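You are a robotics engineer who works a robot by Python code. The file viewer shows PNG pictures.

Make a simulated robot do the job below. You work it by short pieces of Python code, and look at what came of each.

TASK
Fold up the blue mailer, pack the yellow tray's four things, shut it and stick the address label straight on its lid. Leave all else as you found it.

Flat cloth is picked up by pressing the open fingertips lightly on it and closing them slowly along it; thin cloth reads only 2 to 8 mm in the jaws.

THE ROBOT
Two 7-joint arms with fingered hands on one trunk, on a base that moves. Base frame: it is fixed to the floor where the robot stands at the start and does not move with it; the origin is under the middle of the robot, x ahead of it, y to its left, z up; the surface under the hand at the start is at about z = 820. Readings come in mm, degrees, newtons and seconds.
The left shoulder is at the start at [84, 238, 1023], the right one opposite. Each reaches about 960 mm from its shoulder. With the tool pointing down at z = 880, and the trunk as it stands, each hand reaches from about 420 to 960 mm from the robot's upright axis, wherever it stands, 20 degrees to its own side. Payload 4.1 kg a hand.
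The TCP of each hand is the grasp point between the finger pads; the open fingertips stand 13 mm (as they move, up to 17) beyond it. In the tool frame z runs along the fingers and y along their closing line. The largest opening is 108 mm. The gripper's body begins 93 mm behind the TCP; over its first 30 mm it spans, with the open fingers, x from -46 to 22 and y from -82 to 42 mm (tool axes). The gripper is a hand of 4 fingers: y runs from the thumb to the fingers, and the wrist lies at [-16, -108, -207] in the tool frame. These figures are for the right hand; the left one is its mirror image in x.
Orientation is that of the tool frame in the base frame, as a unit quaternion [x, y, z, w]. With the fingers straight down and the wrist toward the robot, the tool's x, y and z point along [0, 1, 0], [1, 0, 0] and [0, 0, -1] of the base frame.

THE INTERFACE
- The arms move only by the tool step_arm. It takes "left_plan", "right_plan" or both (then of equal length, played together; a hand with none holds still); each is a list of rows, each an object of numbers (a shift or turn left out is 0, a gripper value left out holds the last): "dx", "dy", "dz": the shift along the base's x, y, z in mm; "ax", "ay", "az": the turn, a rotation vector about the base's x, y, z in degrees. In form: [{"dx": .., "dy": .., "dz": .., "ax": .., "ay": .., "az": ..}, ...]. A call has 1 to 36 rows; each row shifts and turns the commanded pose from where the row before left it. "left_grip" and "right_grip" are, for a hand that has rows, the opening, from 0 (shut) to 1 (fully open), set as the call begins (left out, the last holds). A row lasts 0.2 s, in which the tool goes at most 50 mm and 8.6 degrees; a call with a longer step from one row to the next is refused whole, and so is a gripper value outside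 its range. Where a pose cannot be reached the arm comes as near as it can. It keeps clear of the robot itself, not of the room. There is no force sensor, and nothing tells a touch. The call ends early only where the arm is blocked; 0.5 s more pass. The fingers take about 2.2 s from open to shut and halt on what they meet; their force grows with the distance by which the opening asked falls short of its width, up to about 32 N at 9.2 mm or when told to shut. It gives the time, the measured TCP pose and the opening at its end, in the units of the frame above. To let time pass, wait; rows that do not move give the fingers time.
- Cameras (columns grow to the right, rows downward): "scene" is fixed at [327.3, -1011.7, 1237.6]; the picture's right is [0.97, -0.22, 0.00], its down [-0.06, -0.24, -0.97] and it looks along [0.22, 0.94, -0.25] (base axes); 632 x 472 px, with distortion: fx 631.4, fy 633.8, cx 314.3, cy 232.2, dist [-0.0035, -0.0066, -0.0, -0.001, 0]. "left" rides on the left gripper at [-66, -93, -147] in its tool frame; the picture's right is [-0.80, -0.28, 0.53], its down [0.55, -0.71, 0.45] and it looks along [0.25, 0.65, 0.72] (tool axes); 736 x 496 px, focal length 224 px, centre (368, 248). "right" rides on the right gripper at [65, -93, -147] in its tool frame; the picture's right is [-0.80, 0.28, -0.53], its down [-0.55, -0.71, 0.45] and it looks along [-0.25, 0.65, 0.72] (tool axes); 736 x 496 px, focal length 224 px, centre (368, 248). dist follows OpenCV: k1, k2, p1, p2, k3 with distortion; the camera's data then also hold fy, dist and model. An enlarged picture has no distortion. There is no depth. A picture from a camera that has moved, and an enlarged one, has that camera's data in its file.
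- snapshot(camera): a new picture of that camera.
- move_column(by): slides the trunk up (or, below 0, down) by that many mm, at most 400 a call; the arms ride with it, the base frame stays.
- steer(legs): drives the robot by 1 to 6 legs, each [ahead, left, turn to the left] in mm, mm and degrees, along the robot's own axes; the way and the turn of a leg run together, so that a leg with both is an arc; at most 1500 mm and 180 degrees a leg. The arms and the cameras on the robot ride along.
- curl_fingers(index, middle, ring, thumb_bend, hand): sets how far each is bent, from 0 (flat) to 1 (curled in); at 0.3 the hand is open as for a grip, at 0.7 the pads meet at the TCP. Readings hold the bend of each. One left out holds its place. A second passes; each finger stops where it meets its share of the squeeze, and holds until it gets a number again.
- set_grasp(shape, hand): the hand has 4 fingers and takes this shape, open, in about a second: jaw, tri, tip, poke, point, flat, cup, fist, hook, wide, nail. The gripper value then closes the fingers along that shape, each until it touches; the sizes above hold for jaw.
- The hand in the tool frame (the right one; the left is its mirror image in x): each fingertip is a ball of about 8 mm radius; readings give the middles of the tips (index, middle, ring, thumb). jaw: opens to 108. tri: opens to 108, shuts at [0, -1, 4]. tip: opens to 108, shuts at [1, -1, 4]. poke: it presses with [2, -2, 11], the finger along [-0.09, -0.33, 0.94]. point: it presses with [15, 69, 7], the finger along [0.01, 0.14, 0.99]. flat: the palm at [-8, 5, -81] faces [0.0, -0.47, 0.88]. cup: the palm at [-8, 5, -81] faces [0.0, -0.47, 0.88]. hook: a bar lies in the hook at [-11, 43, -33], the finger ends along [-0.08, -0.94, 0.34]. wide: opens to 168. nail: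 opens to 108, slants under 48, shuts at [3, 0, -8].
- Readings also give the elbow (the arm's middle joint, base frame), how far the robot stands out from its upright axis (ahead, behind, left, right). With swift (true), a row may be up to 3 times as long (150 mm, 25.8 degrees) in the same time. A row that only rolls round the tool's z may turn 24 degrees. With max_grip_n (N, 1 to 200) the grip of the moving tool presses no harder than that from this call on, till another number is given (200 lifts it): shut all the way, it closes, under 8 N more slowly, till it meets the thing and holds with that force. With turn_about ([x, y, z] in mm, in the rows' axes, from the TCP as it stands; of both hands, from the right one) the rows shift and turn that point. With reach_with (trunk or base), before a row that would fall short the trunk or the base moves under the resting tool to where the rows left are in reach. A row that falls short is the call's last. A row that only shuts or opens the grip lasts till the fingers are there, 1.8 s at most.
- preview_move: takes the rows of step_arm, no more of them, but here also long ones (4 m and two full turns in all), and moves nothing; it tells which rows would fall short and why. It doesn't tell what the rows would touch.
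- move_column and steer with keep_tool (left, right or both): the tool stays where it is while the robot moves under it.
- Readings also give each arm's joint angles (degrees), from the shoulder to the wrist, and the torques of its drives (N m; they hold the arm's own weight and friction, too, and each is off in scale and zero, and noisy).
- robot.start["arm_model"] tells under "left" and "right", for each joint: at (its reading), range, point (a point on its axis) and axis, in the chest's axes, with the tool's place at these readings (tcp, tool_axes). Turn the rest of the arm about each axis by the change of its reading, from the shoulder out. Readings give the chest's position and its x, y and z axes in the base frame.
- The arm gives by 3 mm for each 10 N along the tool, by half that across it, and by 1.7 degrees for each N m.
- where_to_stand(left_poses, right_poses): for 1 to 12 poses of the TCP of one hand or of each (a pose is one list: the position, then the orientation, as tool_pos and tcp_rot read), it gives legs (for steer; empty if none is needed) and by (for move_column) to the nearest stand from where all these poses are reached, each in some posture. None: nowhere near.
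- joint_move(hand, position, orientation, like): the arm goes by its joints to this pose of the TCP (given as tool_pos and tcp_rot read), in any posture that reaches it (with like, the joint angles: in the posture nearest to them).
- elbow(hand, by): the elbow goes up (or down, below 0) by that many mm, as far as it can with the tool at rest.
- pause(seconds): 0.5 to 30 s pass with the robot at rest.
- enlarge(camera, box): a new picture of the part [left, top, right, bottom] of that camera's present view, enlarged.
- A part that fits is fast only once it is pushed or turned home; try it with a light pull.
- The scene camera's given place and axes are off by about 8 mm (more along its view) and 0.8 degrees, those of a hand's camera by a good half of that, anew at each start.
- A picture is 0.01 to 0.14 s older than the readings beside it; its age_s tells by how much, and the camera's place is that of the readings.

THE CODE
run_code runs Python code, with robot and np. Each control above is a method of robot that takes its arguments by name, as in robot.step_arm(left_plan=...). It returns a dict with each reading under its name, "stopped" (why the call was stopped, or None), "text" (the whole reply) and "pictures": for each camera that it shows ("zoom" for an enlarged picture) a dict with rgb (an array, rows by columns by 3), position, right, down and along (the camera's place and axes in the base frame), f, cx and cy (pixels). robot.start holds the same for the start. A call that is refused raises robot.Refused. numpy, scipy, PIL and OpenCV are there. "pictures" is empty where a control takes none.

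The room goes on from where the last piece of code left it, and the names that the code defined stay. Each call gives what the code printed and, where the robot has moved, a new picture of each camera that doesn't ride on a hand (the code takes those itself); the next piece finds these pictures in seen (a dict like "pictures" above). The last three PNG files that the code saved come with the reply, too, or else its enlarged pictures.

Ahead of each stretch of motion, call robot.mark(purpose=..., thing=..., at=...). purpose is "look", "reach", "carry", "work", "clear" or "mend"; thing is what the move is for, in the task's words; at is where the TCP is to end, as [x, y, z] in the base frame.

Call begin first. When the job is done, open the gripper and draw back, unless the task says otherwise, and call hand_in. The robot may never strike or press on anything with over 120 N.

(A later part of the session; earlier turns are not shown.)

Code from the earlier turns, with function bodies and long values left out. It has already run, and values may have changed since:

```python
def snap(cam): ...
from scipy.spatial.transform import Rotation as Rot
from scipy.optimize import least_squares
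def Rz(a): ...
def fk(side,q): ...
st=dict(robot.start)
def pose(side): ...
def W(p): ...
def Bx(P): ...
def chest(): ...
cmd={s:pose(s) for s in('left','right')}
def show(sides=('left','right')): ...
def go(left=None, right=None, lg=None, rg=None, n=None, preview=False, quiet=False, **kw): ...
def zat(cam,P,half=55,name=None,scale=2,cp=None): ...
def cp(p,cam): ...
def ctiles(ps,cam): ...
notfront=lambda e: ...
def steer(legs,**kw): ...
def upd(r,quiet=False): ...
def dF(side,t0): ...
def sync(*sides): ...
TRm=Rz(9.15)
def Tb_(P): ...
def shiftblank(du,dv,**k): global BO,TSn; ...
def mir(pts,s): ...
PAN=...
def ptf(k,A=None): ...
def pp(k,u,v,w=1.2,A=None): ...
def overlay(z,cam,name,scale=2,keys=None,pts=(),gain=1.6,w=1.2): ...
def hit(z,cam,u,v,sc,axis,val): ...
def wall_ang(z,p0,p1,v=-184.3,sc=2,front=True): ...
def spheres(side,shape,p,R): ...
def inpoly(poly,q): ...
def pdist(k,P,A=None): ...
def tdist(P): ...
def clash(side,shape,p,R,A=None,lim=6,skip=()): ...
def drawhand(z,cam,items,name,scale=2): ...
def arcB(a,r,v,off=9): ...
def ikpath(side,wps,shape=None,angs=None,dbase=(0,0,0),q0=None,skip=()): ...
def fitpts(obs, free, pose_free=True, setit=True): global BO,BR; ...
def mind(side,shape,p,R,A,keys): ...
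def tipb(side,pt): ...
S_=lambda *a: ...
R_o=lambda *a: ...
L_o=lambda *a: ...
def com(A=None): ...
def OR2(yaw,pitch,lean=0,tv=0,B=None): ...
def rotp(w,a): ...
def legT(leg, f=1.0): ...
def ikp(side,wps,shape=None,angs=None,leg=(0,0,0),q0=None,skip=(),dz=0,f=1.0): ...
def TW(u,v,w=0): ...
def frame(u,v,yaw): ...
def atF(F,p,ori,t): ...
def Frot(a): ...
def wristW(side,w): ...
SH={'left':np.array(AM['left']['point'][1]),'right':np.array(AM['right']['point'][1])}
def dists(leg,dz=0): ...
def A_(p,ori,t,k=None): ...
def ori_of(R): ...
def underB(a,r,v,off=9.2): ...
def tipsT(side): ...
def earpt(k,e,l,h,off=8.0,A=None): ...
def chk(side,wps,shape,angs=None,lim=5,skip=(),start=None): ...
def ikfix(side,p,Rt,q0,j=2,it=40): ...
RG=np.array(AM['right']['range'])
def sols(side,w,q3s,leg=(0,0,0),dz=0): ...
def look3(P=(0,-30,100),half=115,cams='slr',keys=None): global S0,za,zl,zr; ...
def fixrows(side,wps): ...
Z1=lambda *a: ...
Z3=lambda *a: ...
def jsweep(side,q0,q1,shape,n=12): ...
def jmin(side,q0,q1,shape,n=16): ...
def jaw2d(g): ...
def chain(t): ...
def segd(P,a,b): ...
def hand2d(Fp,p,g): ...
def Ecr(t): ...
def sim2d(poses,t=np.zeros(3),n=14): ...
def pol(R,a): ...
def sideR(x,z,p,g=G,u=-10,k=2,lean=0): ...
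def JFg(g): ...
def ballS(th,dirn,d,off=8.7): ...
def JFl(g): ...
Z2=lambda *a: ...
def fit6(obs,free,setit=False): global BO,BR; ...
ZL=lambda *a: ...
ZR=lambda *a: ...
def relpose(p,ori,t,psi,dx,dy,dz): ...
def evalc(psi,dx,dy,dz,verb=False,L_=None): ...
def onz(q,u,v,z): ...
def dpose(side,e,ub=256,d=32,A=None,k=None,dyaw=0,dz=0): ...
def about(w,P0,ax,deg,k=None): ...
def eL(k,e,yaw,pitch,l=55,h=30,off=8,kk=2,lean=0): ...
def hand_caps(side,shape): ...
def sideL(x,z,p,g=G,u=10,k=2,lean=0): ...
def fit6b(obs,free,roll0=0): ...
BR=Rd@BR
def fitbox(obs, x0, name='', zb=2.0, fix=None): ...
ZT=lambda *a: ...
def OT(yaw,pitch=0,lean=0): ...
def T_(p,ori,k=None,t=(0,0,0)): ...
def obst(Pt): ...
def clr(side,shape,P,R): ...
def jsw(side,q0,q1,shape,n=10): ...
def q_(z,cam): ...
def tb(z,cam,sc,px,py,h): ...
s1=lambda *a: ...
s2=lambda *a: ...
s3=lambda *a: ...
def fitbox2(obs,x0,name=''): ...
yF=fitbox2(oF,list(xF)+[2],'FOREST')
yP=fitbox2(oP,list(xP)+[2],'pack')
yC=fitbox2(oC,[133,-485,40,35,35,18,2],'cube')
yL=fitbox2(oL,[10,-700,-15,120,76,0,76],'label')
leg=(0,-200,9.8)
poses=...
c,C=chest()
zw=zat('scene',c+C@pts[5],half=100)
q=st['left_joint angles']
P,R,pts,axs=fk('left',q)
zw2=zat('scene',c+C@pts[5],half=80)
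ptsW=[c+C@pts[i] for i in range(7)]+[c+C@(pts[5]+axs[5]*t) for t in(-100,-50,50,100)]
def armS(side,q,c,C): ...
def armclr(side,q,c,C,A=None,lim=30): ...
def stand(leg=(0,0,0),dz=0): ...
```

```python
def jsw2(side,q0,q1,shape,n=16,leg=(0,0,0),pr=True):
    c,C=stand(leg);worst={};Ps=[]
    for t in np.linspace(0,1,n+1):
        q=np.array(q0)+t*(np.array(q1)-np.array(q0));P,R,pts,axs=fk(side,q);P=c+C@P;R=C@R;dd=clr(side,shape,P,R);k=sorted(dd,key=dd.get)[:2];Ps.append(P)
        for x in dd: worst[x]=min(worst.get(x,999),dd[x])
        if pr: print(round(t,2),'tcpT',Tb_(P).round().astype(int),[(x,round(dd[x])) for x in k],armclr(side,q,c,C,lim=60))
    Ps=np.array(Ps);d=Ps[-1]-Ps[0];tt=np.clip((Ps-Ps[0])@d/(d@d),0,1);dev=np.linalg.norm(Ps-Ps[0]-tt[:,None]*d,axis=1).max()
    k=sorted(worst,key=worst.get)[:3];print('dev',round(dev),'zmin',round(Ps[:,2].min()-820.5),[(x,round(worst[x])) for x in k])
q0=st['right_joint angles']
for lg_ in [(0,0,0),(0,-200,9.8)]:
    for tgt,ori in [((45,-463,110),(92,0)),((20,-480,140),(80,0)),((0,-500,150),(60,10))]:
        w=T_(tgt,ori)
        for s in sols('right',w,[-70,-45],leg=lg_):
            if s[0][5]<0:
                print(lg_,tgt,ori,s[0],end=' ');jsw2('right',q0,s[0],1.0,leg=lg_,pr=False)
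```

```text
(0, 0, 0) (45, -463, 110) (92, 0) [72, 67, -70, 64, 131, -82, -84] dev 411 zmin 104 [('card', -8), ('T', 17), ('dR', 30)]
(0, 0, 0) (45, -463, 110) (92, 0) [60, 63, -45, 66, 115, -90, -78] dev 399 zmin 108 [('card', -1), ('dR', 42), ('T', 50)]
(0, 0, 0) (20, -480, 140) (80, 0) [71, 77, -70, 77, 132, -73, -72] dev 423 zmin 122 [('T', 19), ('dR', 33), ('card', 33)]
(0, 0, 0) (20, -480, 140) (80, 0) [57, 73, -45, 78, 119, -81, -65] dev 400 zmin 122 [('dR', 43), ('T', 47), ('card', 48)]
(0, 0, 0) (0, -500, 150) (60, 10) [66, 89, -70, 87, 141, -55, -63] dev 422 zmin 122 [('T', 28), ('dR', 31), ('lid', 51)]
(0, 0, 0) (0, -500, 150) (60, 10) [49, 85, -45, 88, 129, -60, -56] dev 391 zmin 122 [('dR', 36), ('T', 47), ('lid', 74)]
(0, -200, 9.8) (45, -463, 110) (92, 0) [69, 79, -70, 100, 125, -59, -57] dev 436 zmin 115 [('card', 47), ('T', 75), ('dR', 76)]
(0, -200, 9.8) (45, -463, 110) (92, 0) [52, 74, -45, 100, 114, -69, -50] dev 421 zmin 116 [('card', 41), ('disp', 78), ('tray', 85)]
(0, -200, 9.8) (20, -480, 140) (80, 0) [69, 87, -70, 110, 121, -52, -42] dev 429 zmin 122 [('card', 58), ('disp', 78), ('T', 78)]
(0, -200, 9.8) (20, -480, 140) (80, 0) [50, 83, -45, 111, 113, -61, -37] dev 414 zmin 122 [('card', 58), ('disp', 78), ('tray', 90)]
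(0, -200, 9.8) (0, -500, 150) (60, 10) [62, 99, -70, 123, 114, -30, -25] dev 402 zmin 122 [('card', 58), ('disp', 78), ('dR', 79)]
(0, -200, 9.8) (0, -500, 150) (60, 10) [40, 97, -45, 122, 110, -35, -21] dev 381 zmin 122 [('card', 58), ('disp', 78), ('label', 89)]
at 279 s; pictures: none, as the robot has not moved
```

```python
def legto(Pw,hd):
    x,y,h=st['robot x, y, heading'];o=np.array([x,y,0.])
    f=lambda a:(legT((a[0],a[1],hd-h))[0](o)-Pw)[:2]
    a=least_squares(f,[0,0]).x;return (round(a[0]),round(a[1]),round(hd-h,1))
hdB=np.degrees(np.arctan2(BR[1,0],BR[0,0]));print(hdB)
Pw=W((-650,-10,0));Pw[2]=0
LEG=legto(Pw,hdB);print(LEG,'base table',Tb_(Pw).round())
c2,C2=stand(LEG);print('shoulders box',[Bx(c2+C2@SH[s]).round() for s in('left','right')])
for f in(0,.25,.5,.75,1):
    T,Rd=legT(LEG,f);p,R=pose('right');dd=clr('right',1.0,T(p),Rd@R);k=sorted(dd,key=dd.get)[:2]
    c,C=chest();print(f,Tb_(T(p)).round(),[(x,round(dd[x])) for x in k],armclr('right',st['right_joint angles'],T(c),Rd@C,lim=60))
poses={'packA':T_((28,-463,15),(2,0)),'boxA':A_((-2,0,15),(0,0,0),(0,0,0)),'forest':T_((-93,-405,16),(99,0)),'boxF':A_((0,20,26),(90,0,0),(0,0,0)),'tin':T_((7,-352,16),(10,0)),'cube':T_((134,-485,20),(40,0))}
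for k,w in poses.items():
    print(k,[s for s in sols('right',w,[-70,-45],leg=LEG) if s[0][5]<0])
print('via candidates')
for tgt,ori in [((0,-560,170),(45,20)),((0,-560,170),(30,30)),((-20,-540,190),(45,35)),((0,-540,170),(55,20))]:
    print(tgt,ori)
    for s in sols('right',T_(tgt,ori),[-90,-70,-45],leg=LEG): print('    ',s)
print(st.keys())
```

```text
18.938895849456845
(-74, -217, np.float64(9.7)) base table [-672. -259. -820.]
shoulders box [array([-571.,  230.,  352.]), array([-564., -240.,  372.])]
0 [  25. -459.  120.] [('tray', 88), ('table', 108)] 
0.25 [  25. -486.  120.] [('tray', 88), ('table', 108)] 
0.5 [  26. -513.  120.] [('tray', 88), ('disp', 105)] 
0.75 [  29. -540.  120.] [('disp', 77), ('label', 85)] 
1 [  32. -567.  120.] [('disp', 51), ('label', 58)] 
packA [([51, 67, -70, 112, 35, -62, 79], 32, [-287, -747, 282]), ([35, 57, -45, 111, 32, -73, 63], 33, [-313, -730, 190])]
boxA [([59, 27, -70, 102, 27, -87, 83], 28, [-205, -506, 189]), ([42, 10, -45, 97, 7, -95, 57], 20, [-286, -443, 78])]
forest [([59, 71, -70, 112, 109, -49, -49], 32, [-281, -750, 329]), ([41, 64, -45, 112, 99, -64, -44], 32, [-304, -751, 245])]
boxF [([71, 33, -70, 86, 96, -54, -31], 56, [-176, -517, 276]), ([57, 23, -45, 85, 77, -75, -32], 40, [-210, -492, 178])]
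tin [([54, 56, -70, 113, 33, -69, 77], 31, [-249, -691, 249]), ([38, 44, -45, 112, 27, -82, 59], 32, [-286, -658, 142])]
cube [([61, 62, -70, 81, 84, -40, 1], 63, [-244, -704, 305]), ([49, 55, -45, 80, 73, -54, -3], 61, [-258, -694, 234])]
via candidates
(0, -560, 170) (45, 20)
     ([65, 98, -90, 103, -10, 17, 98], 41, [-404, -824, 430])
     ([77, 99, -90, 116, 115, -14, -20], 28, [-404, -818, 454])
     ([49, 96, -70, 100, -25, 20, 111], 44, [-407, -829, 407])
     ([59, 99, -70, 116, 109, -17, -14], 28, [-409, -826, 433])
     ([32, 92, -45, 96, -43, 27, 126], 46, [-410, -834, 367])
     ([38, 96, -45, 116, 102, -22, -10], 28, [-416, -834, 400])
(0, -560, 170) (30, 30)
     ([23, 96, -45, 108, -35, -1, 125], 36, [-437, -843, 379])
     ([23, 96, -45, 109, -30, -2, 119], 35, [-438, -844, 378])
(-20, -540, 190) (45, 35)
     ([77, 102, -90, 110, -169, -13, -95], -5, [-422, -824, 460])
     ([67, 103, -90, 124, 83, 11, 7], 20, [-434, -831, 449])
     ([48, 103, -70, 123, 81, 8, 8], 21, [-439, -835, 435])
     ([25, 100, -45, 122, 66, 6, 21], 22, [-446, -843, 407])
     ([36, 101, -45, 117, 153, -7, -59], 11, [-438, -837, 426])
(0, -540, 170) (55, 20)
     ([66, 95, -90, 98, -10, 27, 93], 46, [-384, -816, 422])
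     ([81, 95, -90, 107, 143, -24, -50], 21, [-380, -807, 455])
     ([51, 93, -70, 95, -22, 30, 104], 49, [-387, -822, 394])
     ([64, 95, -70, 109, 133, -26, -41], 31, [-387, -817, 429])
     ([35, 87, -45, 91, -40, 37, 117], 53, [-390, -826, 347])
     ([43, 92, -45, 110, 121, -31, -32], 34, [-395, -826, 389])
dict_keys(['stopped', 'text', 'clock', 'left_tool_pos', 'left_tcp_rot', 'left_gripper_width', 'left_shape', 'left_bend', 'left_fingertips', 'left_joint angles', 'left_joint torques', 'left_elbow', 'right_tool_pos', 'right_tcp_rot', 'right_gripper_width', 'right_shape', 'right_bend', 'right_fingertips', 'right_joint angles', 'right_joint torques', 'right_elbow', 'trunk travel left (down, up)', 'robot x, y, heading', 'stands out', 'chest position', 'chest axes', 'pictures', 'arm_model', "left joints allow a turn about the tool's z of", "right joints allow a turn about the tool's z of"])
at 279 s; pictures: none, as the robot has not moved
```

```python
from scipy.optimize import minimize
q0=np.array(st['right_joint angles'])
wP=T_((24,-470,100),(2,0))
cand=[s for s in sols('right',wP,[-75,-60,-45],leg=LEG) if s[0][5]<0];print(cand)
def pathcost(qs,n=8):
    Ps=[];Rs=[]
    for a,b in zip(qs[:-1],qs[1:]):
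        for t in np.linspace(0,1,n+1)[(0 if not Ps else 1):]:
            P,R,pts,axs=fk('right',a+t*(b-a));Ps.append(c2+C2@P);Rs.append(C2@R)
    L=sum(np.linalg.norm(b-a) for a,b in zip(Ps[:-1],Ps[1:]));A=sum(np.degrees(Rot.from_matrix(b@a.T).magnitude()) for a,b in zip(Rs[:-1],Rs[1:]))
    low=sum(max(0,112-(P[2]-820.5))**2 for P in Ps[:-2])
    return L,A,low
best=None
for s in cand:
    q1=np.array(s[0],float)
    def f(x):
        L,A,low=pathcost([q0,x,q1]);return L+2*A+0.05*low+np.sum(np.maximum(0,RG[:,0]+8-x)**2+np.maximum(0,x-RG[:,1]+8)**2)
    r_=minimize(f,np.array([32,92,-45,96,-43,27,126.]),method='Powell',options=dict(maxfev=1200,xtol=0.5,ftol=1e-3))
    print(q1,r_.x.round(),np.round(pathcost([q0,r_.x,q1])))
    if best is None or r_.fun<best[0]: best=(r_.fun,r_.x,q1)
_,qv,q1=best
jsw2('right',q0,qv,1.0,n=8,leg=LEG);jsw2('right',qv,q1,1.0,n=8,leg=LEG)
P,R,_,_=fk('right',qv);print(ori_of(C2@R))
print('direct');jsw2('right',q0,q1,1.0,n=8,leg=LEG)
```

```text
[([63, 75, -75, 118, 46, -63, 79], 26, [-289, -759, 357]), ([53, 71, -60, 118, 45, -70, 73], 26, [-294, -760, 311]), ([43, 65, -45, 117, 43, -78, 65], 27, [-300, -750, 254])]
[ 63.  75. -75. 118.  46. -63.  79.] [-14.  83. -10. 109. -63.  -5. 149.] [399. 128.   0.]
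[ 53.  71. -60. 118.  45. -70.  73.] [-12.  79.  -8. 107. -62.   0. 141.] [419. 135.   0.]
[ 43.  65. -45. 117.  43. -78.  65.] [-12.  78.  -7. 106. -62.  -1. 138.] [441. 144.   0.]
0.0 tcpT [  27 -567  122] [('disp', 53), ('label', 57)] 
0.12 tcpT [  29 -569  123] [('disp', 41), ('label', 48)] 
0.25 tcpT [  22 -562  125] [('disp', 39), ('label', 46)] 
0.38 tcpT [   9 -553  127] [('disp', 47), ('label', 50)] 
0.5 tcpT [  -7 -544  130] [('label', 57), ('disp', 60)] 
0.62 tcpT [ -24 -541  132] [('label', 65), ('tray', 71)] 
0.75 tcpT [ -36 -547  133] [('label', 68), ('tray', 69)] 
0.88 tcpT [ -44 -564  129] [('tray', 63), ('label', 64)] 
1.0 tcpT [ -49 -595  119] [('tray', 55), ('label', 55)] 
dev 44 zmin 119 [('disp', 39), ('label', 46), ('tray', 55)]
0.0 tcpT [ -49 -595  119] [('tray', 55), ('label', 55)] 
0.12 tcpT [ -16 -571  151] [('label', 60), ('disp', 68)] 
0.25 tcpT [  15 -554  171] [('disp', 79), ('label', 87)] 
0.38 tcpT [  42 -539  178] [('disp', 97), ('tray', 108)] 
0.5 tcpT [  62 -523  171] [('tray', 105), ('disp', 114)] 
0.62 tcpT [  71 -505  155] [('tray', 96), ('table', 116)] 
0.75 tcpT [  68 -488  134] [('tray', 82), ('table', 102)] 
0.88 tcpT [  51 -475  112] [('tray', 71), ('table', 91)] 
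1.0 tcpT [  22 -469   95] [('tray', 63), ('table', 83)] 
dev 94 zmin 95 [('tray', 55), ('label', 55), ('disp', 61)]
4.070680812654436
direct
0.0 tcpT [  27 -567  122] [('disp', 53), ('label', 57)] 
0.12 tcpT [  39 -437  211] [('dR', 94), ('lid', 154)] 
0.25 tcpT [  -3 -328  297] [('T', 87), ('lid', 123)] 
0.38 tcpT [ -51 -265  373] [('T', 145), ('lid', 165)] 
0.5 tcpT [ -59 -242  427] [('T', 153), ('lid', 191)] 
0.62 tcpT [ -13 -245  430] [('T', 128), ('lid', 171)] 
0.75 tcpT [  53 -277  359] [('T', 86), ('lid', 109)] 
0.88 tcpT [  80 -352  228] [('dR', 77), ('lid', 115)] 
1.0 tcpT [  22 -469   95] [('tray', 63), ('table', 83)] 
dev 410 zmin 95 [('disp', 53), ('label', 57), ('tray', 63)]
at 279 s; pictures: none, as the robot has not moved
```

```python
robot.mark(purpose='reach',thing='card blanks on the yellow tray',at=TW(28,-463,17).round().tolist())
T,Rd=steer([[float(x) for x in LEG]],keep_tool='left')
print(st['stopped']);show();c,C=chest();print('shoulders box',[Bx(c+C@SH[s]).round() for s in('left','right')]);print(Tb_(pose('right')[0]))
```

```text
base [-127.7  398.1    9.2] [-151.2  172.9   19.1]
None
left box [ -4.  244.7 135. ] err [-4.  -0.3  0. ] [ 0.6  0.1 -0.4] w 39.3 q [53, 75, -52, 113, 95, -38, -12]
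   tips [[5.4, 217.6, 137.7], [20.5, 227.7, 138.1], [33.2, 238.4, 141.9], [-16.8, 266.8, 125.8]]
right box [  -5.5 -429.8  121.4] err [ 2.  -5.5  1.4] [-0.3  0.   0.8] w 167.2 q [30, 37, 21, 96, -144, 98, 173]
   tips [[84.8, -417.0, 140.5], [85.9, -435.0, 140.1], [87.9, -452.9, 145.1], [-95.3, -444.9, 137.4]]
shoulders box [array([-569.,  230.,  350.]), array([-560., -240.,  371.])]
[  34.42329477 -563.54485782  121.4       ]
at 284 s; pictures: scene
```

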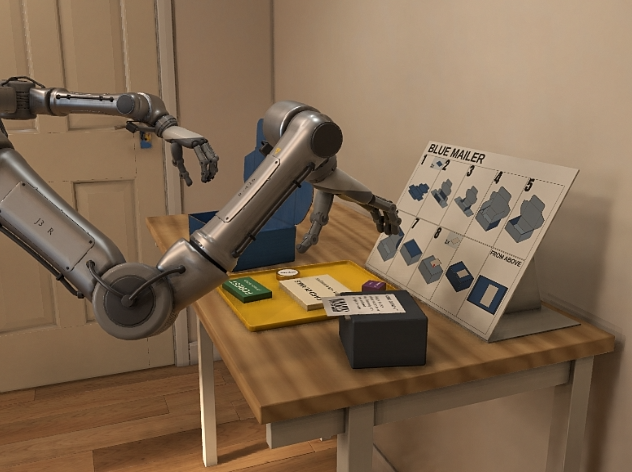

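```python
zr1=snap('right');overlay(zr1,'right','r.png',scale=1.6,gain=1.3,keys=[],pts=[TW(yP[0],yP[1],15.3)+TRm@Rz(yP[2])@np.array([a*yP[3]/2,b*yP[4]/2,0]) for a in(-1,1) for b in(-1,1)]+[TW(yF[0],yF[1],16.2)+TRm@Rz(yF[2])@np.array([a*yF[3]/2,b*yF[4]/2,0]) for a in(-1,1) for b in(-1,1)]+[TW(yL[0],yL[1],75.6)+TRm@Rz(yL[2])@np.array([a*yL[3]/2,b*yL[4]/2,0]) for a in(-1,1) for b in(-1,1)])
c2,C2=chest();q0=np.array(st['right_joint angles'])
wP=T_((26,-466,95),(2,0))
cand=[s for s in sols('right',wP,[-70]) if s[0][5]<0];print(cand);q1=np.array(cand[0][0],float)
def f(x):
    L,A,low=pathcost([q0,x,q1]);P=c2+C2@fk('right',x)[0]
    return L+2*A+0.05*low+np.sum(np.maximum(0,RG[:,0]+8-x)**2+np.maximum(0,x-RG[:,1]+8)**2)+0.5*max(0,160-(P[2]-820.5))**2+0.5*max(0,Tb_(P)[1]*-1-560)**2+3*max(0,10-abs(x[5]))**2+0.05*max(0,x[2]+30)**2
r_=minimize(f,np.array([5,85,-25,107,-55,10,140.]),method='Powell',options=dict(maxfev=2500,xtol=0.5,ftol=1e-4));qv=r_.x
print(qv.round(),np.round(pathcost([q0,qv,q1])))
jsw2('right',q0,qv,1.0,n=8);jsw2('right',qv,q1,1.0,n=8)
```

```text
[([59, 74, -70, 118, 45, -65, 77], 26, [-286, -758, 339])]
[ 10.  88. -26. 102. -55.  10. 148.] [456. 136.   0.]
0.0 tcpT [  31 -565  122] [('disp', 53), ('label', 60)] 
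0.12 tcpT [  37 -551  137] [('disp', 58), ('label', 70)] 
0.25 tcpT [  33 -533  148] [('disp', 70), ('label', 82)] 
0.38 tcpT [  24 -515  155] [('disp', 83), ('label', 94)] 
0.5 tcpT [  11 -502  160] [('disp', 95), ('label', 103)] 
0.62 tcpT [   0 -497  164] [('disp', 102), ('label', 108)] 
0.75 tcpT [  -6 -503  166] [('disp', 101), ('label', 105)] 
0.88 tcpT [  -4 -523  165] [('disp', 88), ('label', 90)] 
1.0 tcpT [   3 -560  160] [('label', 61), ('disp', 62)] 
dev 64 zmin 122 [('disp', 53), ('label', 60), ('tray', 90)]
0.0 tcpT [   3 -560  160] [('label', 61), ('disp', 62)] 
0.12 tcpT [  29 -534  196] [('disp', 97), ('label', 107)] 
0.25 tcpT [  54 -519  220] [('disp', 127), ('label', 142)] 
0.38 tcpT [  77 -511  228] [('disp', 147), ('card', 152)] 
0.5 tcpT [  92 -504  218] [('card', 133), ('tray', 150)] 
0.62 tcpT [  98 -495  195] [('card', 114), ('tray', 132)] 
0.75 tcpT [  89 -485  161] [('card', 101), ('tray', 107)] 
0.88 tcpT [  65 -475  125] [('tray', 82), ('card', 98)] 
1.0 tcpT [  25 -468   93] [('tray', 60), ('table', 80)] 
dev 118 zmin 93 [('tray', 60), ('label', 61), ('disp', 62)]
at 284 s; pictures: r.png
```

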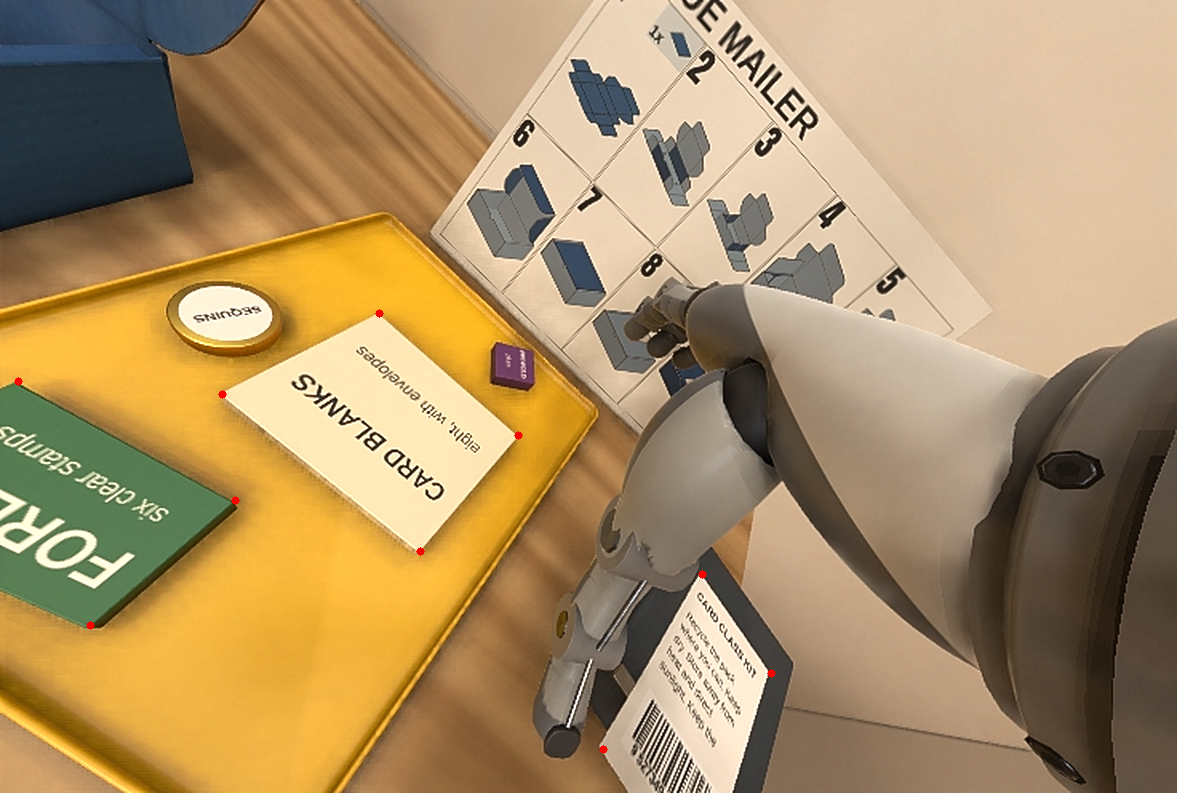

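```python
def jm(side,w,like):
    r=upd(robot.joint_move(hand=side,position=[float(x) for x in w[0]],orientation=[float(x) for x in Rot.from_matrix(w[1]).as_quat()],like=[float(x) for x in like]))
    cmd[side]=(np.array(w[0],float),w[1]);print(r['stopped'],r['clock']);show([side]);return r
P,R,_,_=fk('right',qv);wV=(c2+C2@P,C2@R)
robot.mark(purpose='reach',thing='card blanks on the yellow tray',at=wP[0].round().tolist())
r=jm('right',wV,qv)
qn=np.array(st['right_joint angles'])
c2,C2=chest()
jsw2('right',qn,q1,1.0,n=8)
if np.abs(qn-qv).max()<25:
    r=jm('right',wP,q1)
```

```text
None 286.6
right box [ -35.2 -421.5  159. ] err [ 1.1 -0.5 -0.6] [0.3 0.1 0.2] w 167.2 q [9, 87, -24, 101, -56, 11, 148]
   tips [[30.4, -401.6, 222.1], [37.5, -418.4, 220.0], [41.1, -436.3, 220.4], [-114.9, -454.2, 125.4]]
0.0 tcpT [   0 -561  162] [('label', 62), ('disp', 64)] 
0.12 tcpT [  27 -533  199] [('disp', 99), ('label', 109)] 
0.25 tcpT [  53 -517  224] [('disp', 131), ('label', 145)] 
0.38 tcpT [  75 -508  232] [('disp', 151), ('card', 156)] 
0.5 tcpT [  91 -501  224] [('card', 136), ('tray', 155)] 
0.62 tcpT [  97 -493  200] [('card', 117), ('tray', 137)] 
0.75 tcpT [  89 -482  166] [('card', 103), ('tray', 112)] 
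0.88 tcpT [  64 -472  129] [('tray', 86), ('card', 101)] 
1.0 tcpT [  24 -467   96] [('tray', 64), ('table', 84)] 
dev 121 zmin 96 [('label', 62), ('tray', 64), ('disp', 64)]
None 289.2
right box [   2.4 -331.5   94.6] err [-0.4  0.7 -0.4] [ 0.1 -0.1  0.1] w 167.2 q [57, 74, -68, 119, 44, -66, 77]
   tips [[93.5, -335.6, 114.0], [92.6, -354.0, 114.1], [89.9, -371.6, 118.3], [-88.7, -330.0, 110.2]]
at 289 s; pictures: scene
```

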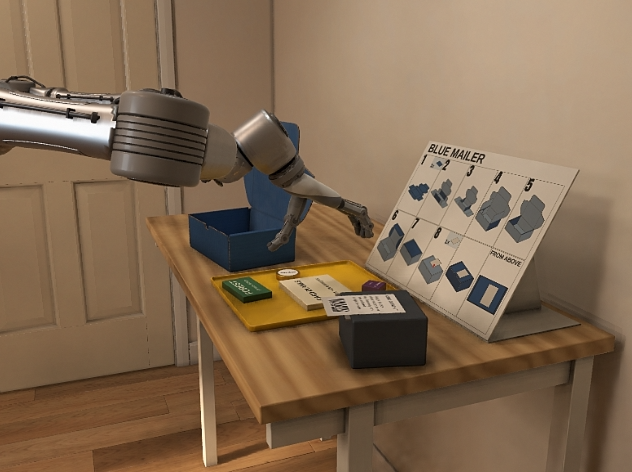

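```python
oPk=(2.3,-1,0)
gP=np.array([28.6,-462.9+9,0])
robot.mark(purpose='reach',thing='card blanks on the yellow tray',at=TW(gP[0],gP[1],15.2).round().tolist())
r=go(right=[T_((gP[0],gP[1],70),oPk,3),T_((gP[0],gP[1],40),oPk,4)],rg=0.70,max_grip_n=15)
def tipsT(side='right'):
    p,R=pose(side);return [Tb_(p+R@np.array(t)).round(1).tolist() for t in st[side+'_fingertips']]
print(st['right_fingertips']);print(tipsT())
def corners(x,z): return [TW(x[0],x[1],z)+TRm@Rz(x[2])@np.array([a*x[3]/2,b*x[4]/2,0]) for a in(-1,1) for b in(-1,1)]
zr=snap('right');overlay(zr,'right','r.png',scale=1.6,gain=1.3,keys=[],pts=corners(yP,15.3)+corners(yC,18.8))
S0=snap('scene');p,R=pose('right');za=zat('scene',TW(40,-460,25),half=70);overlay(za,'scene','a.png',scale=2,keys=[],gain=1.2,pts=[p+R@np.array(t) for t in st['right_fingertips']])
```

```text
>> right joints allow a turn about the tool's z of: [110.0, -220.0]
right box [   7.2 -320.5   40.5] err [-0.2  0.3  0.5] [-0.   0.1 -0.3] w 120.9 q [53, 69, -69, 114, 39, -64, 78]
   tips [[72.1, -320.4, 37.1], [69.5, -338.8, 37.6], [70.7, -356.5, 42.8], [-61.6, -318.3, 44.1]]
[[8.8, 64.4, 2.1], [-9.8, 64.3, 1.6], [-27.2, 67.7, -3.6], [-7.1, -68.5, -2.2]]
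[[92.3, -442.6, 37.1], [92.9, -461.2, 37.6], [97.0, -478.4, 42.8], [-39.8, -463.2, 44.1]]
at 291 s; pictures: scene, r.png, a.png
```

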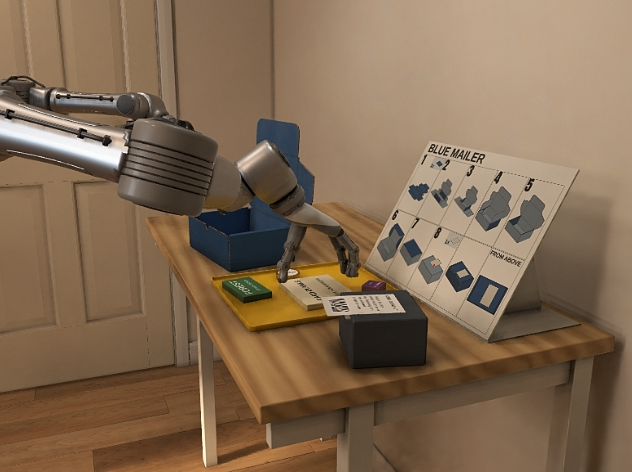

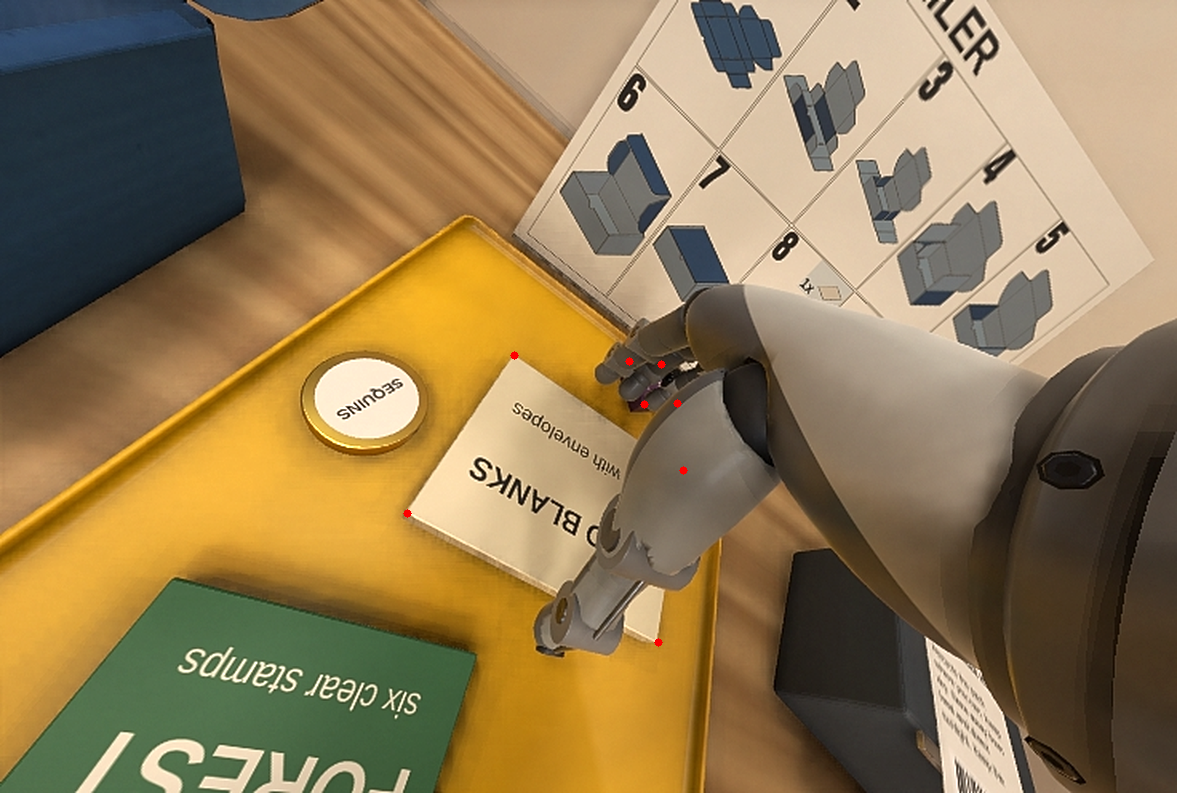

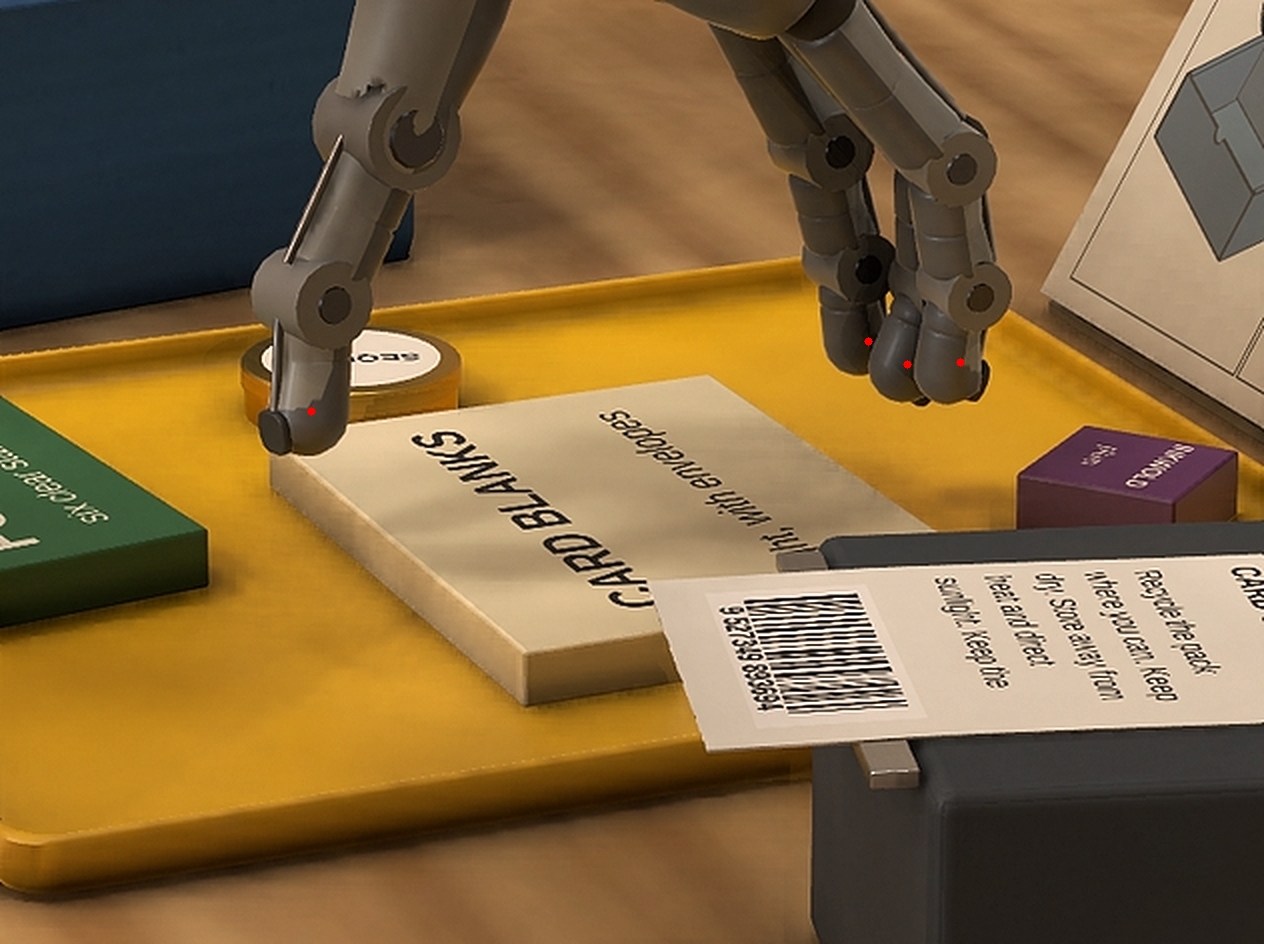

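```python
oPk=(2.3,1.6,0);gP=np.array([30.5,-450.5,14.8])
r=go(right=[T_((gP[0],gP[1],24),oPk,2),T_(gP,oPk,3)])
print(tipsT())
r=go(right=[T_(gP,oPk,1)],rg=0.5,max_grip_n=15)
print(st['right_fingertips']);print(tipsT())
S0=snap('scene');p,R=pose('right');za=zat('scene',TW(40,-460,25),half=70);overlay(za,'scene','a.png',scale=2,keys=[],gain=1.2,pts=[p+R@np.array(t) for t in st['right_fingertips']])
```

```text
>> right joints allow a turn about the tool's z of: [110.0, -50.0]
right box [   9.8 -316.6   14.3] err [-0.1  1.1 -0.5] [-0.2  0.3 -0.2] w 118.5 q [50, 67, -70, 113, 32, -63, 80]
   tips [[76.9, -316.1, 14.3], [73.8, -335.1, 14.9], [73.2, -352.5, 19.6], [-55.7, -316.2, 14.2]]
[[96.2, -437.6, 14.3], [96.4, -456.8, 14.9], [98.8, -474.1, 19.6], [-34.3, -460.1, 14.2]]
  >> right joints allow a turn about the tool's z of: [110.0, -50.0]
right box [  10.4 -316.8   15.2] err [0.5 0.9 0.4] [-0.2  0.3 -0.2] w 98.0 q [50, 67, -70, 113, 32, -63, 80]
   tips [[66.0, -315.7, 12.4], [64.1, -334.1, 12.7], [62.5, -351.8, 16.8], [-50.8, -315.1, 11.5]]
[[8.5, 54.9, 4.1], [-10.0, 55.5, 3.9], [-27.8, 56.4, -0.2], [-6.5, -60.9, 2.3]]
[[85.4, -439.0, 12.4], [86.7, -457.5, 12.7], [88.2, -475.2, 16.8], [-29.7, -458.3, 11.5]]
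at 294 s; pictures: scene, a.png
```

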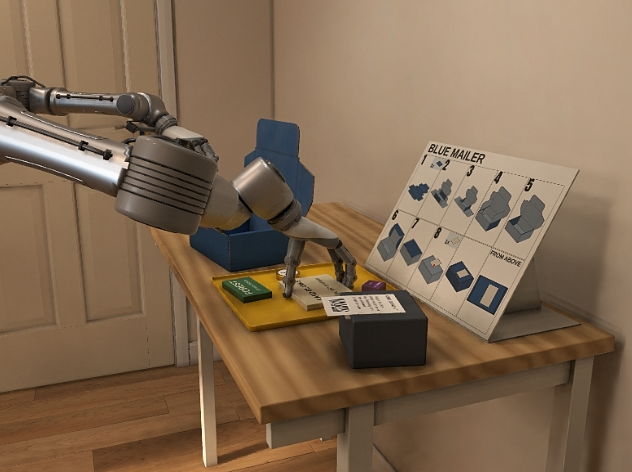

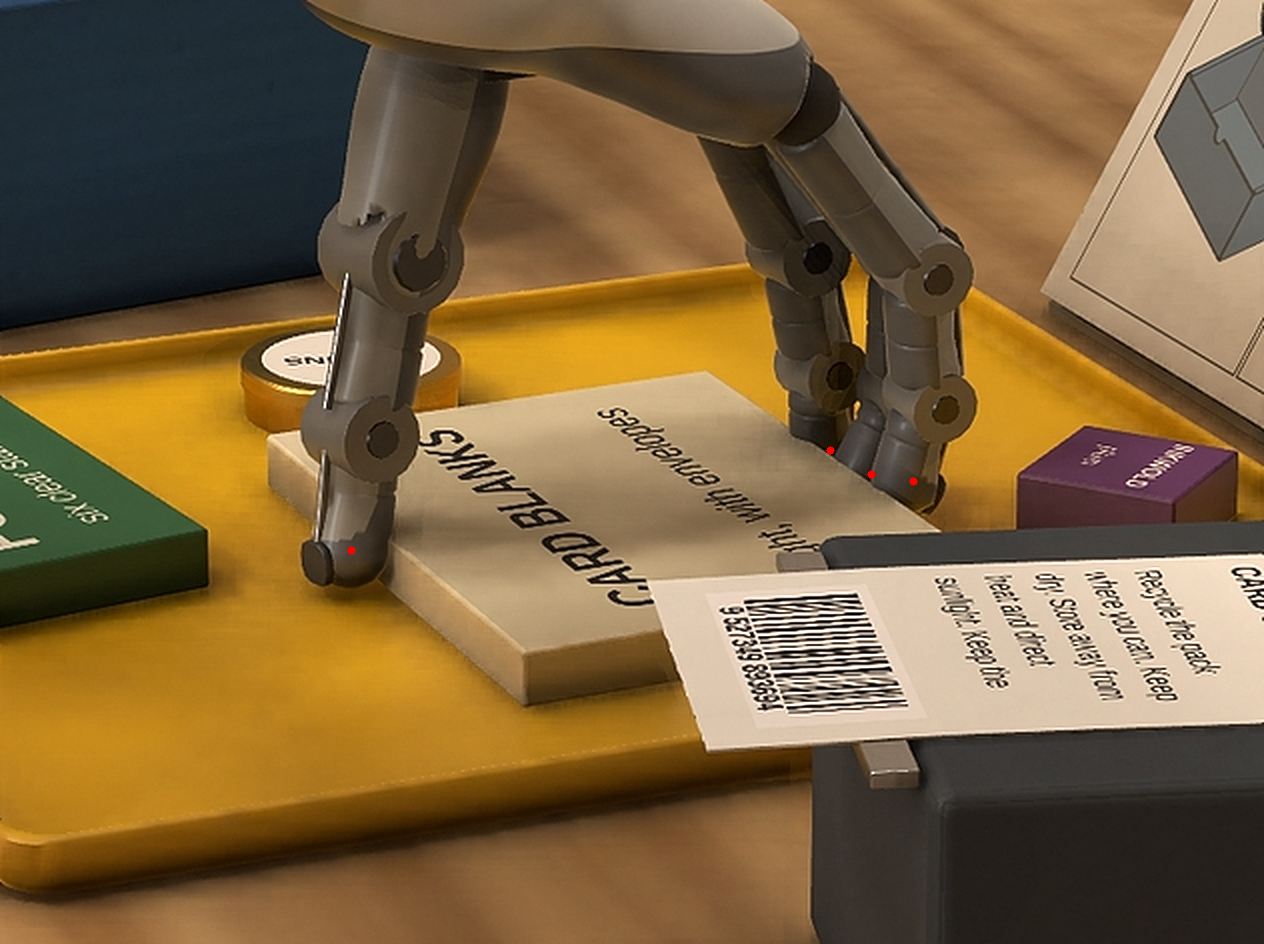

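```python
oB=(0,1.6,0);Z=(0,0,0)
wps=[T_((gP[0],gP[1],24),oPk,2),T_((gP[0]-6,gP[1]+6,62),(3,1.6,0),2),A_((-12,-270,105),(-4,1.6,0),Z,2),A_((-20,-190,116),(-1,1.6,0),Z,2),A_((-18,-70,116),oB,Z,3),A_((-6,0,112),oB,Z,2),A_((0,13,104),oB,Z,2)]
chk('right',wps,0.93,lim=15)
robot.mark(purpose='carry',thing='card blanks into the blue mailer',at=W((1,13,14)).round().tolist())
r=go(right=fixrows('right',wps))
print(st['right_fingertips'])
look3((0,0,80),half=100,cams='slr',keys=['F','B','lid','sL','sR','base'])
```

```text
0 [  10 -318   24] wr 486 index/table:8 middle/table:8 ring/table:12 thumb/table:7
1 [   5 -311   62] wr 470 
2 [ -12 -270  105] wr 441 
3 [ -20 -190  116] wr 432 
4 [-18 -70 116] wr 459 
5 [ -6   0 112] wr 498 
6 [  0  13 104] wr 510 index/lid:10 middle/lid:10 ring/lid:10
  >> right joints allow a turn about the tool's z of: [130.0, -230.0]
right box [ -0.9  12.2 102.2] err [-0.9 -0.8 -1.8] [-0.1  0.2  0. ] w 101.7 q [73, 32, -74, 109, 39, -89, 91]
   tips [[54.1, 20.7, 99.4], [54.7, 2.2, 99.7], [55.5, -15.6, 103.8], [-61.7, 5.6, 98.5]]
[[8.5, 54.9, 4.1], [-10.0, 55.5, 3.9], [-27.8, 56.4, -0.2], [-6.5, -60.9, 2.3]]
at 298 s; pictures: scene, a.png, r.png, l.png
```

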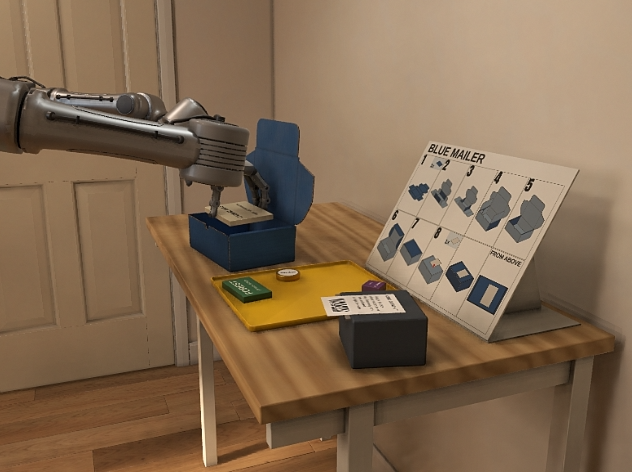

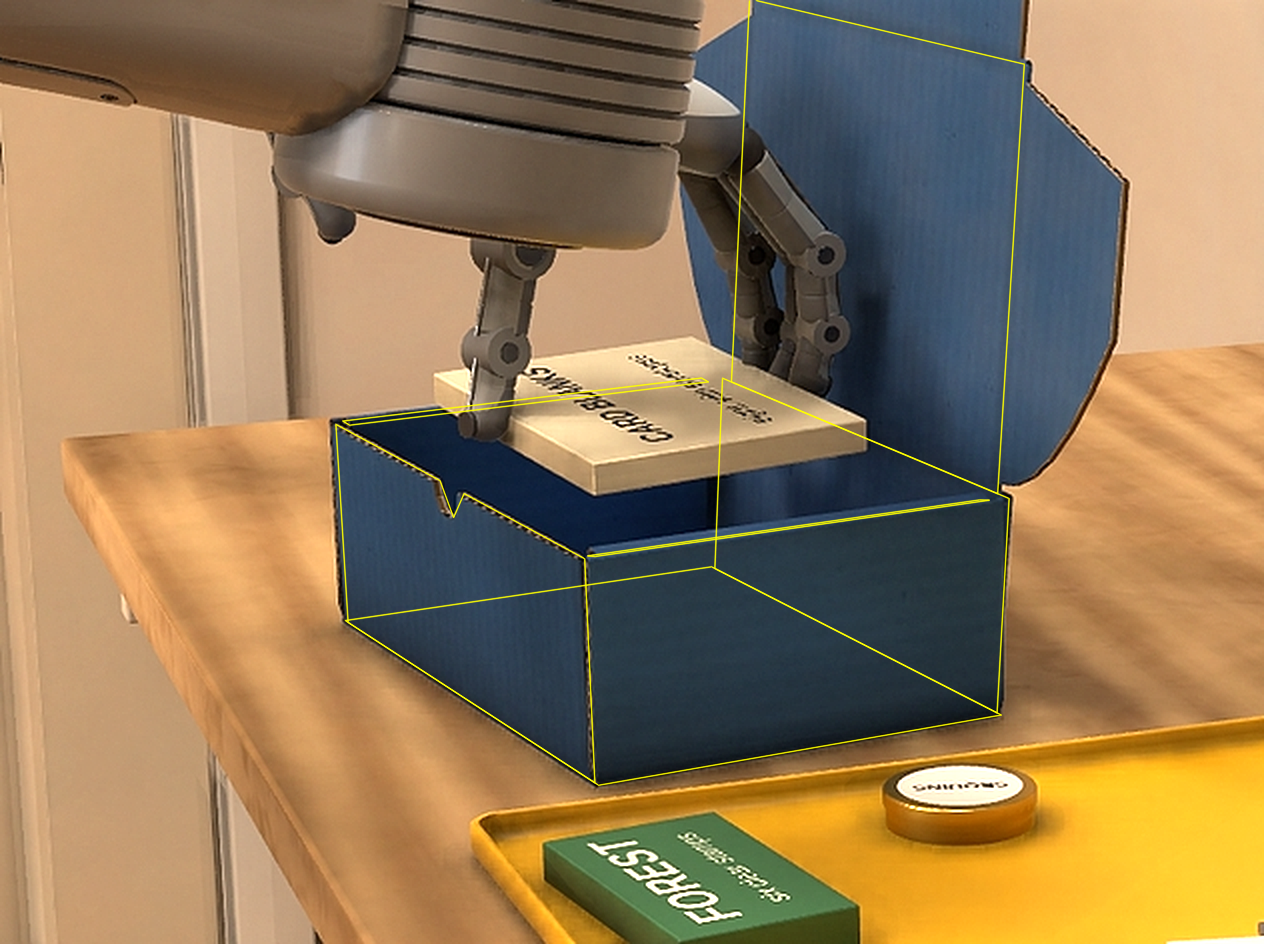

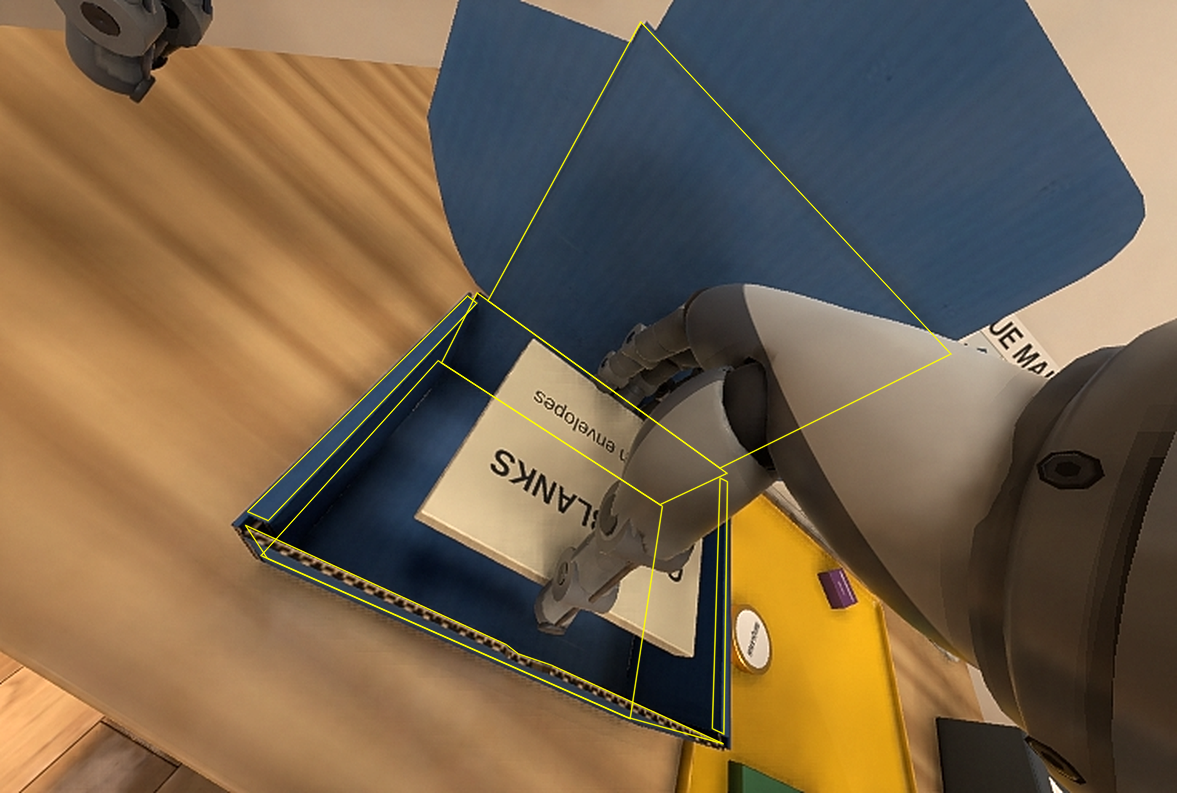

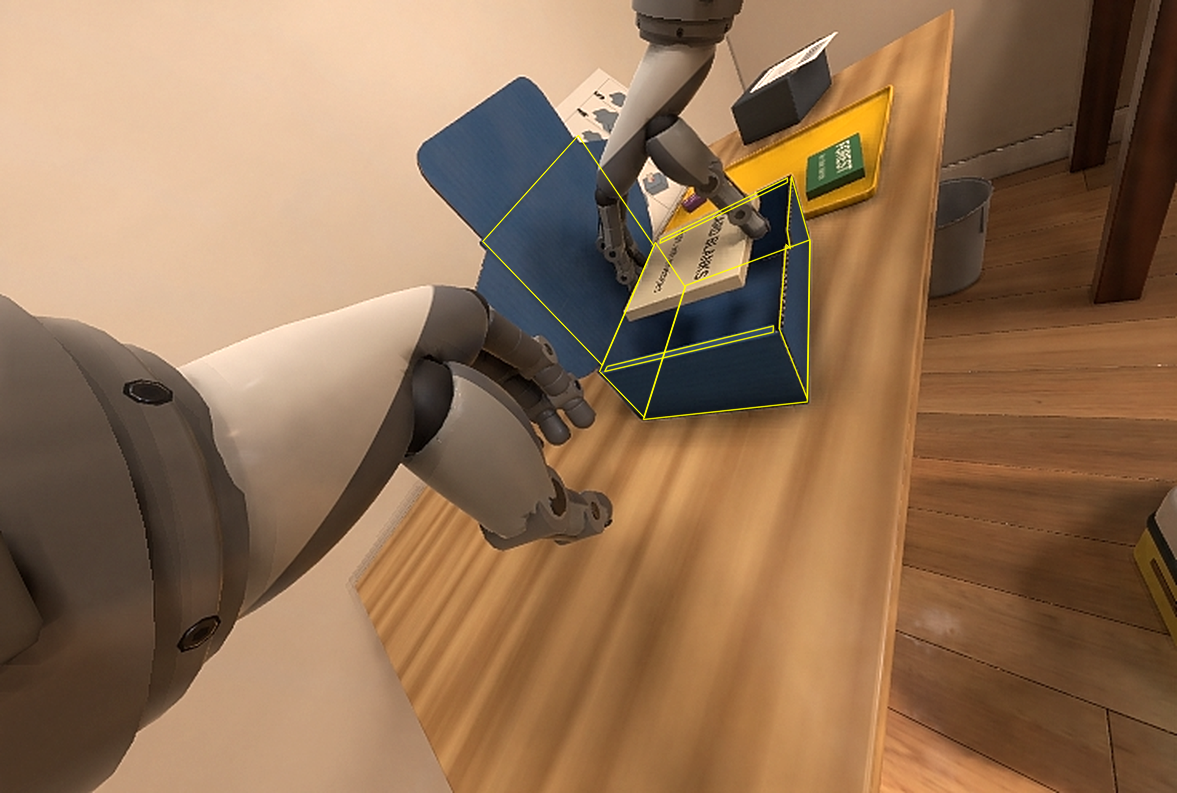

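```python
r=go(right=[A_((2.5,13.5,70),oB,Z,2),A_((2.5,13.5,32),oB,Z,3),A_((2.5,13.5,15.2),oB,Z,3)])
ez=Bx(pose('right')[0])[2]
print(ez)
if not r['stopped'] and ez<15.6:
    robot.mark(purpose='clear',thing='card blanks in the blue mailer',at=W((0,13,110)).round().tolist())
    r=go(right=[A_((2.5,13.5,15.2),oB,Z,1)],rg=0.645)
    print(st['right_fingertips'])
look3((0,0,60),half=100,cams='slr',keys=['F','B','sL','sR','base'])
```

```text
>> right joints allow a turn about the tool's z of: [100.0, -70.0]
right box [ 2.2 11.9 15.8] err [-0.3 -1.6  0.6] [-0.3  0.4 -0.1] w 101.7 q [67, 29, -80, 103, 31, -83, 93]
   tips [[57.2, 20.2, 12.8], [57.7, 1.7, 13.1], [58.1, -15.7, 16.8], [-58.7, 5.5, 12.3]]
15.799999999999958
at 300 s; pictures: scene, a.png, r.png, l.png
```

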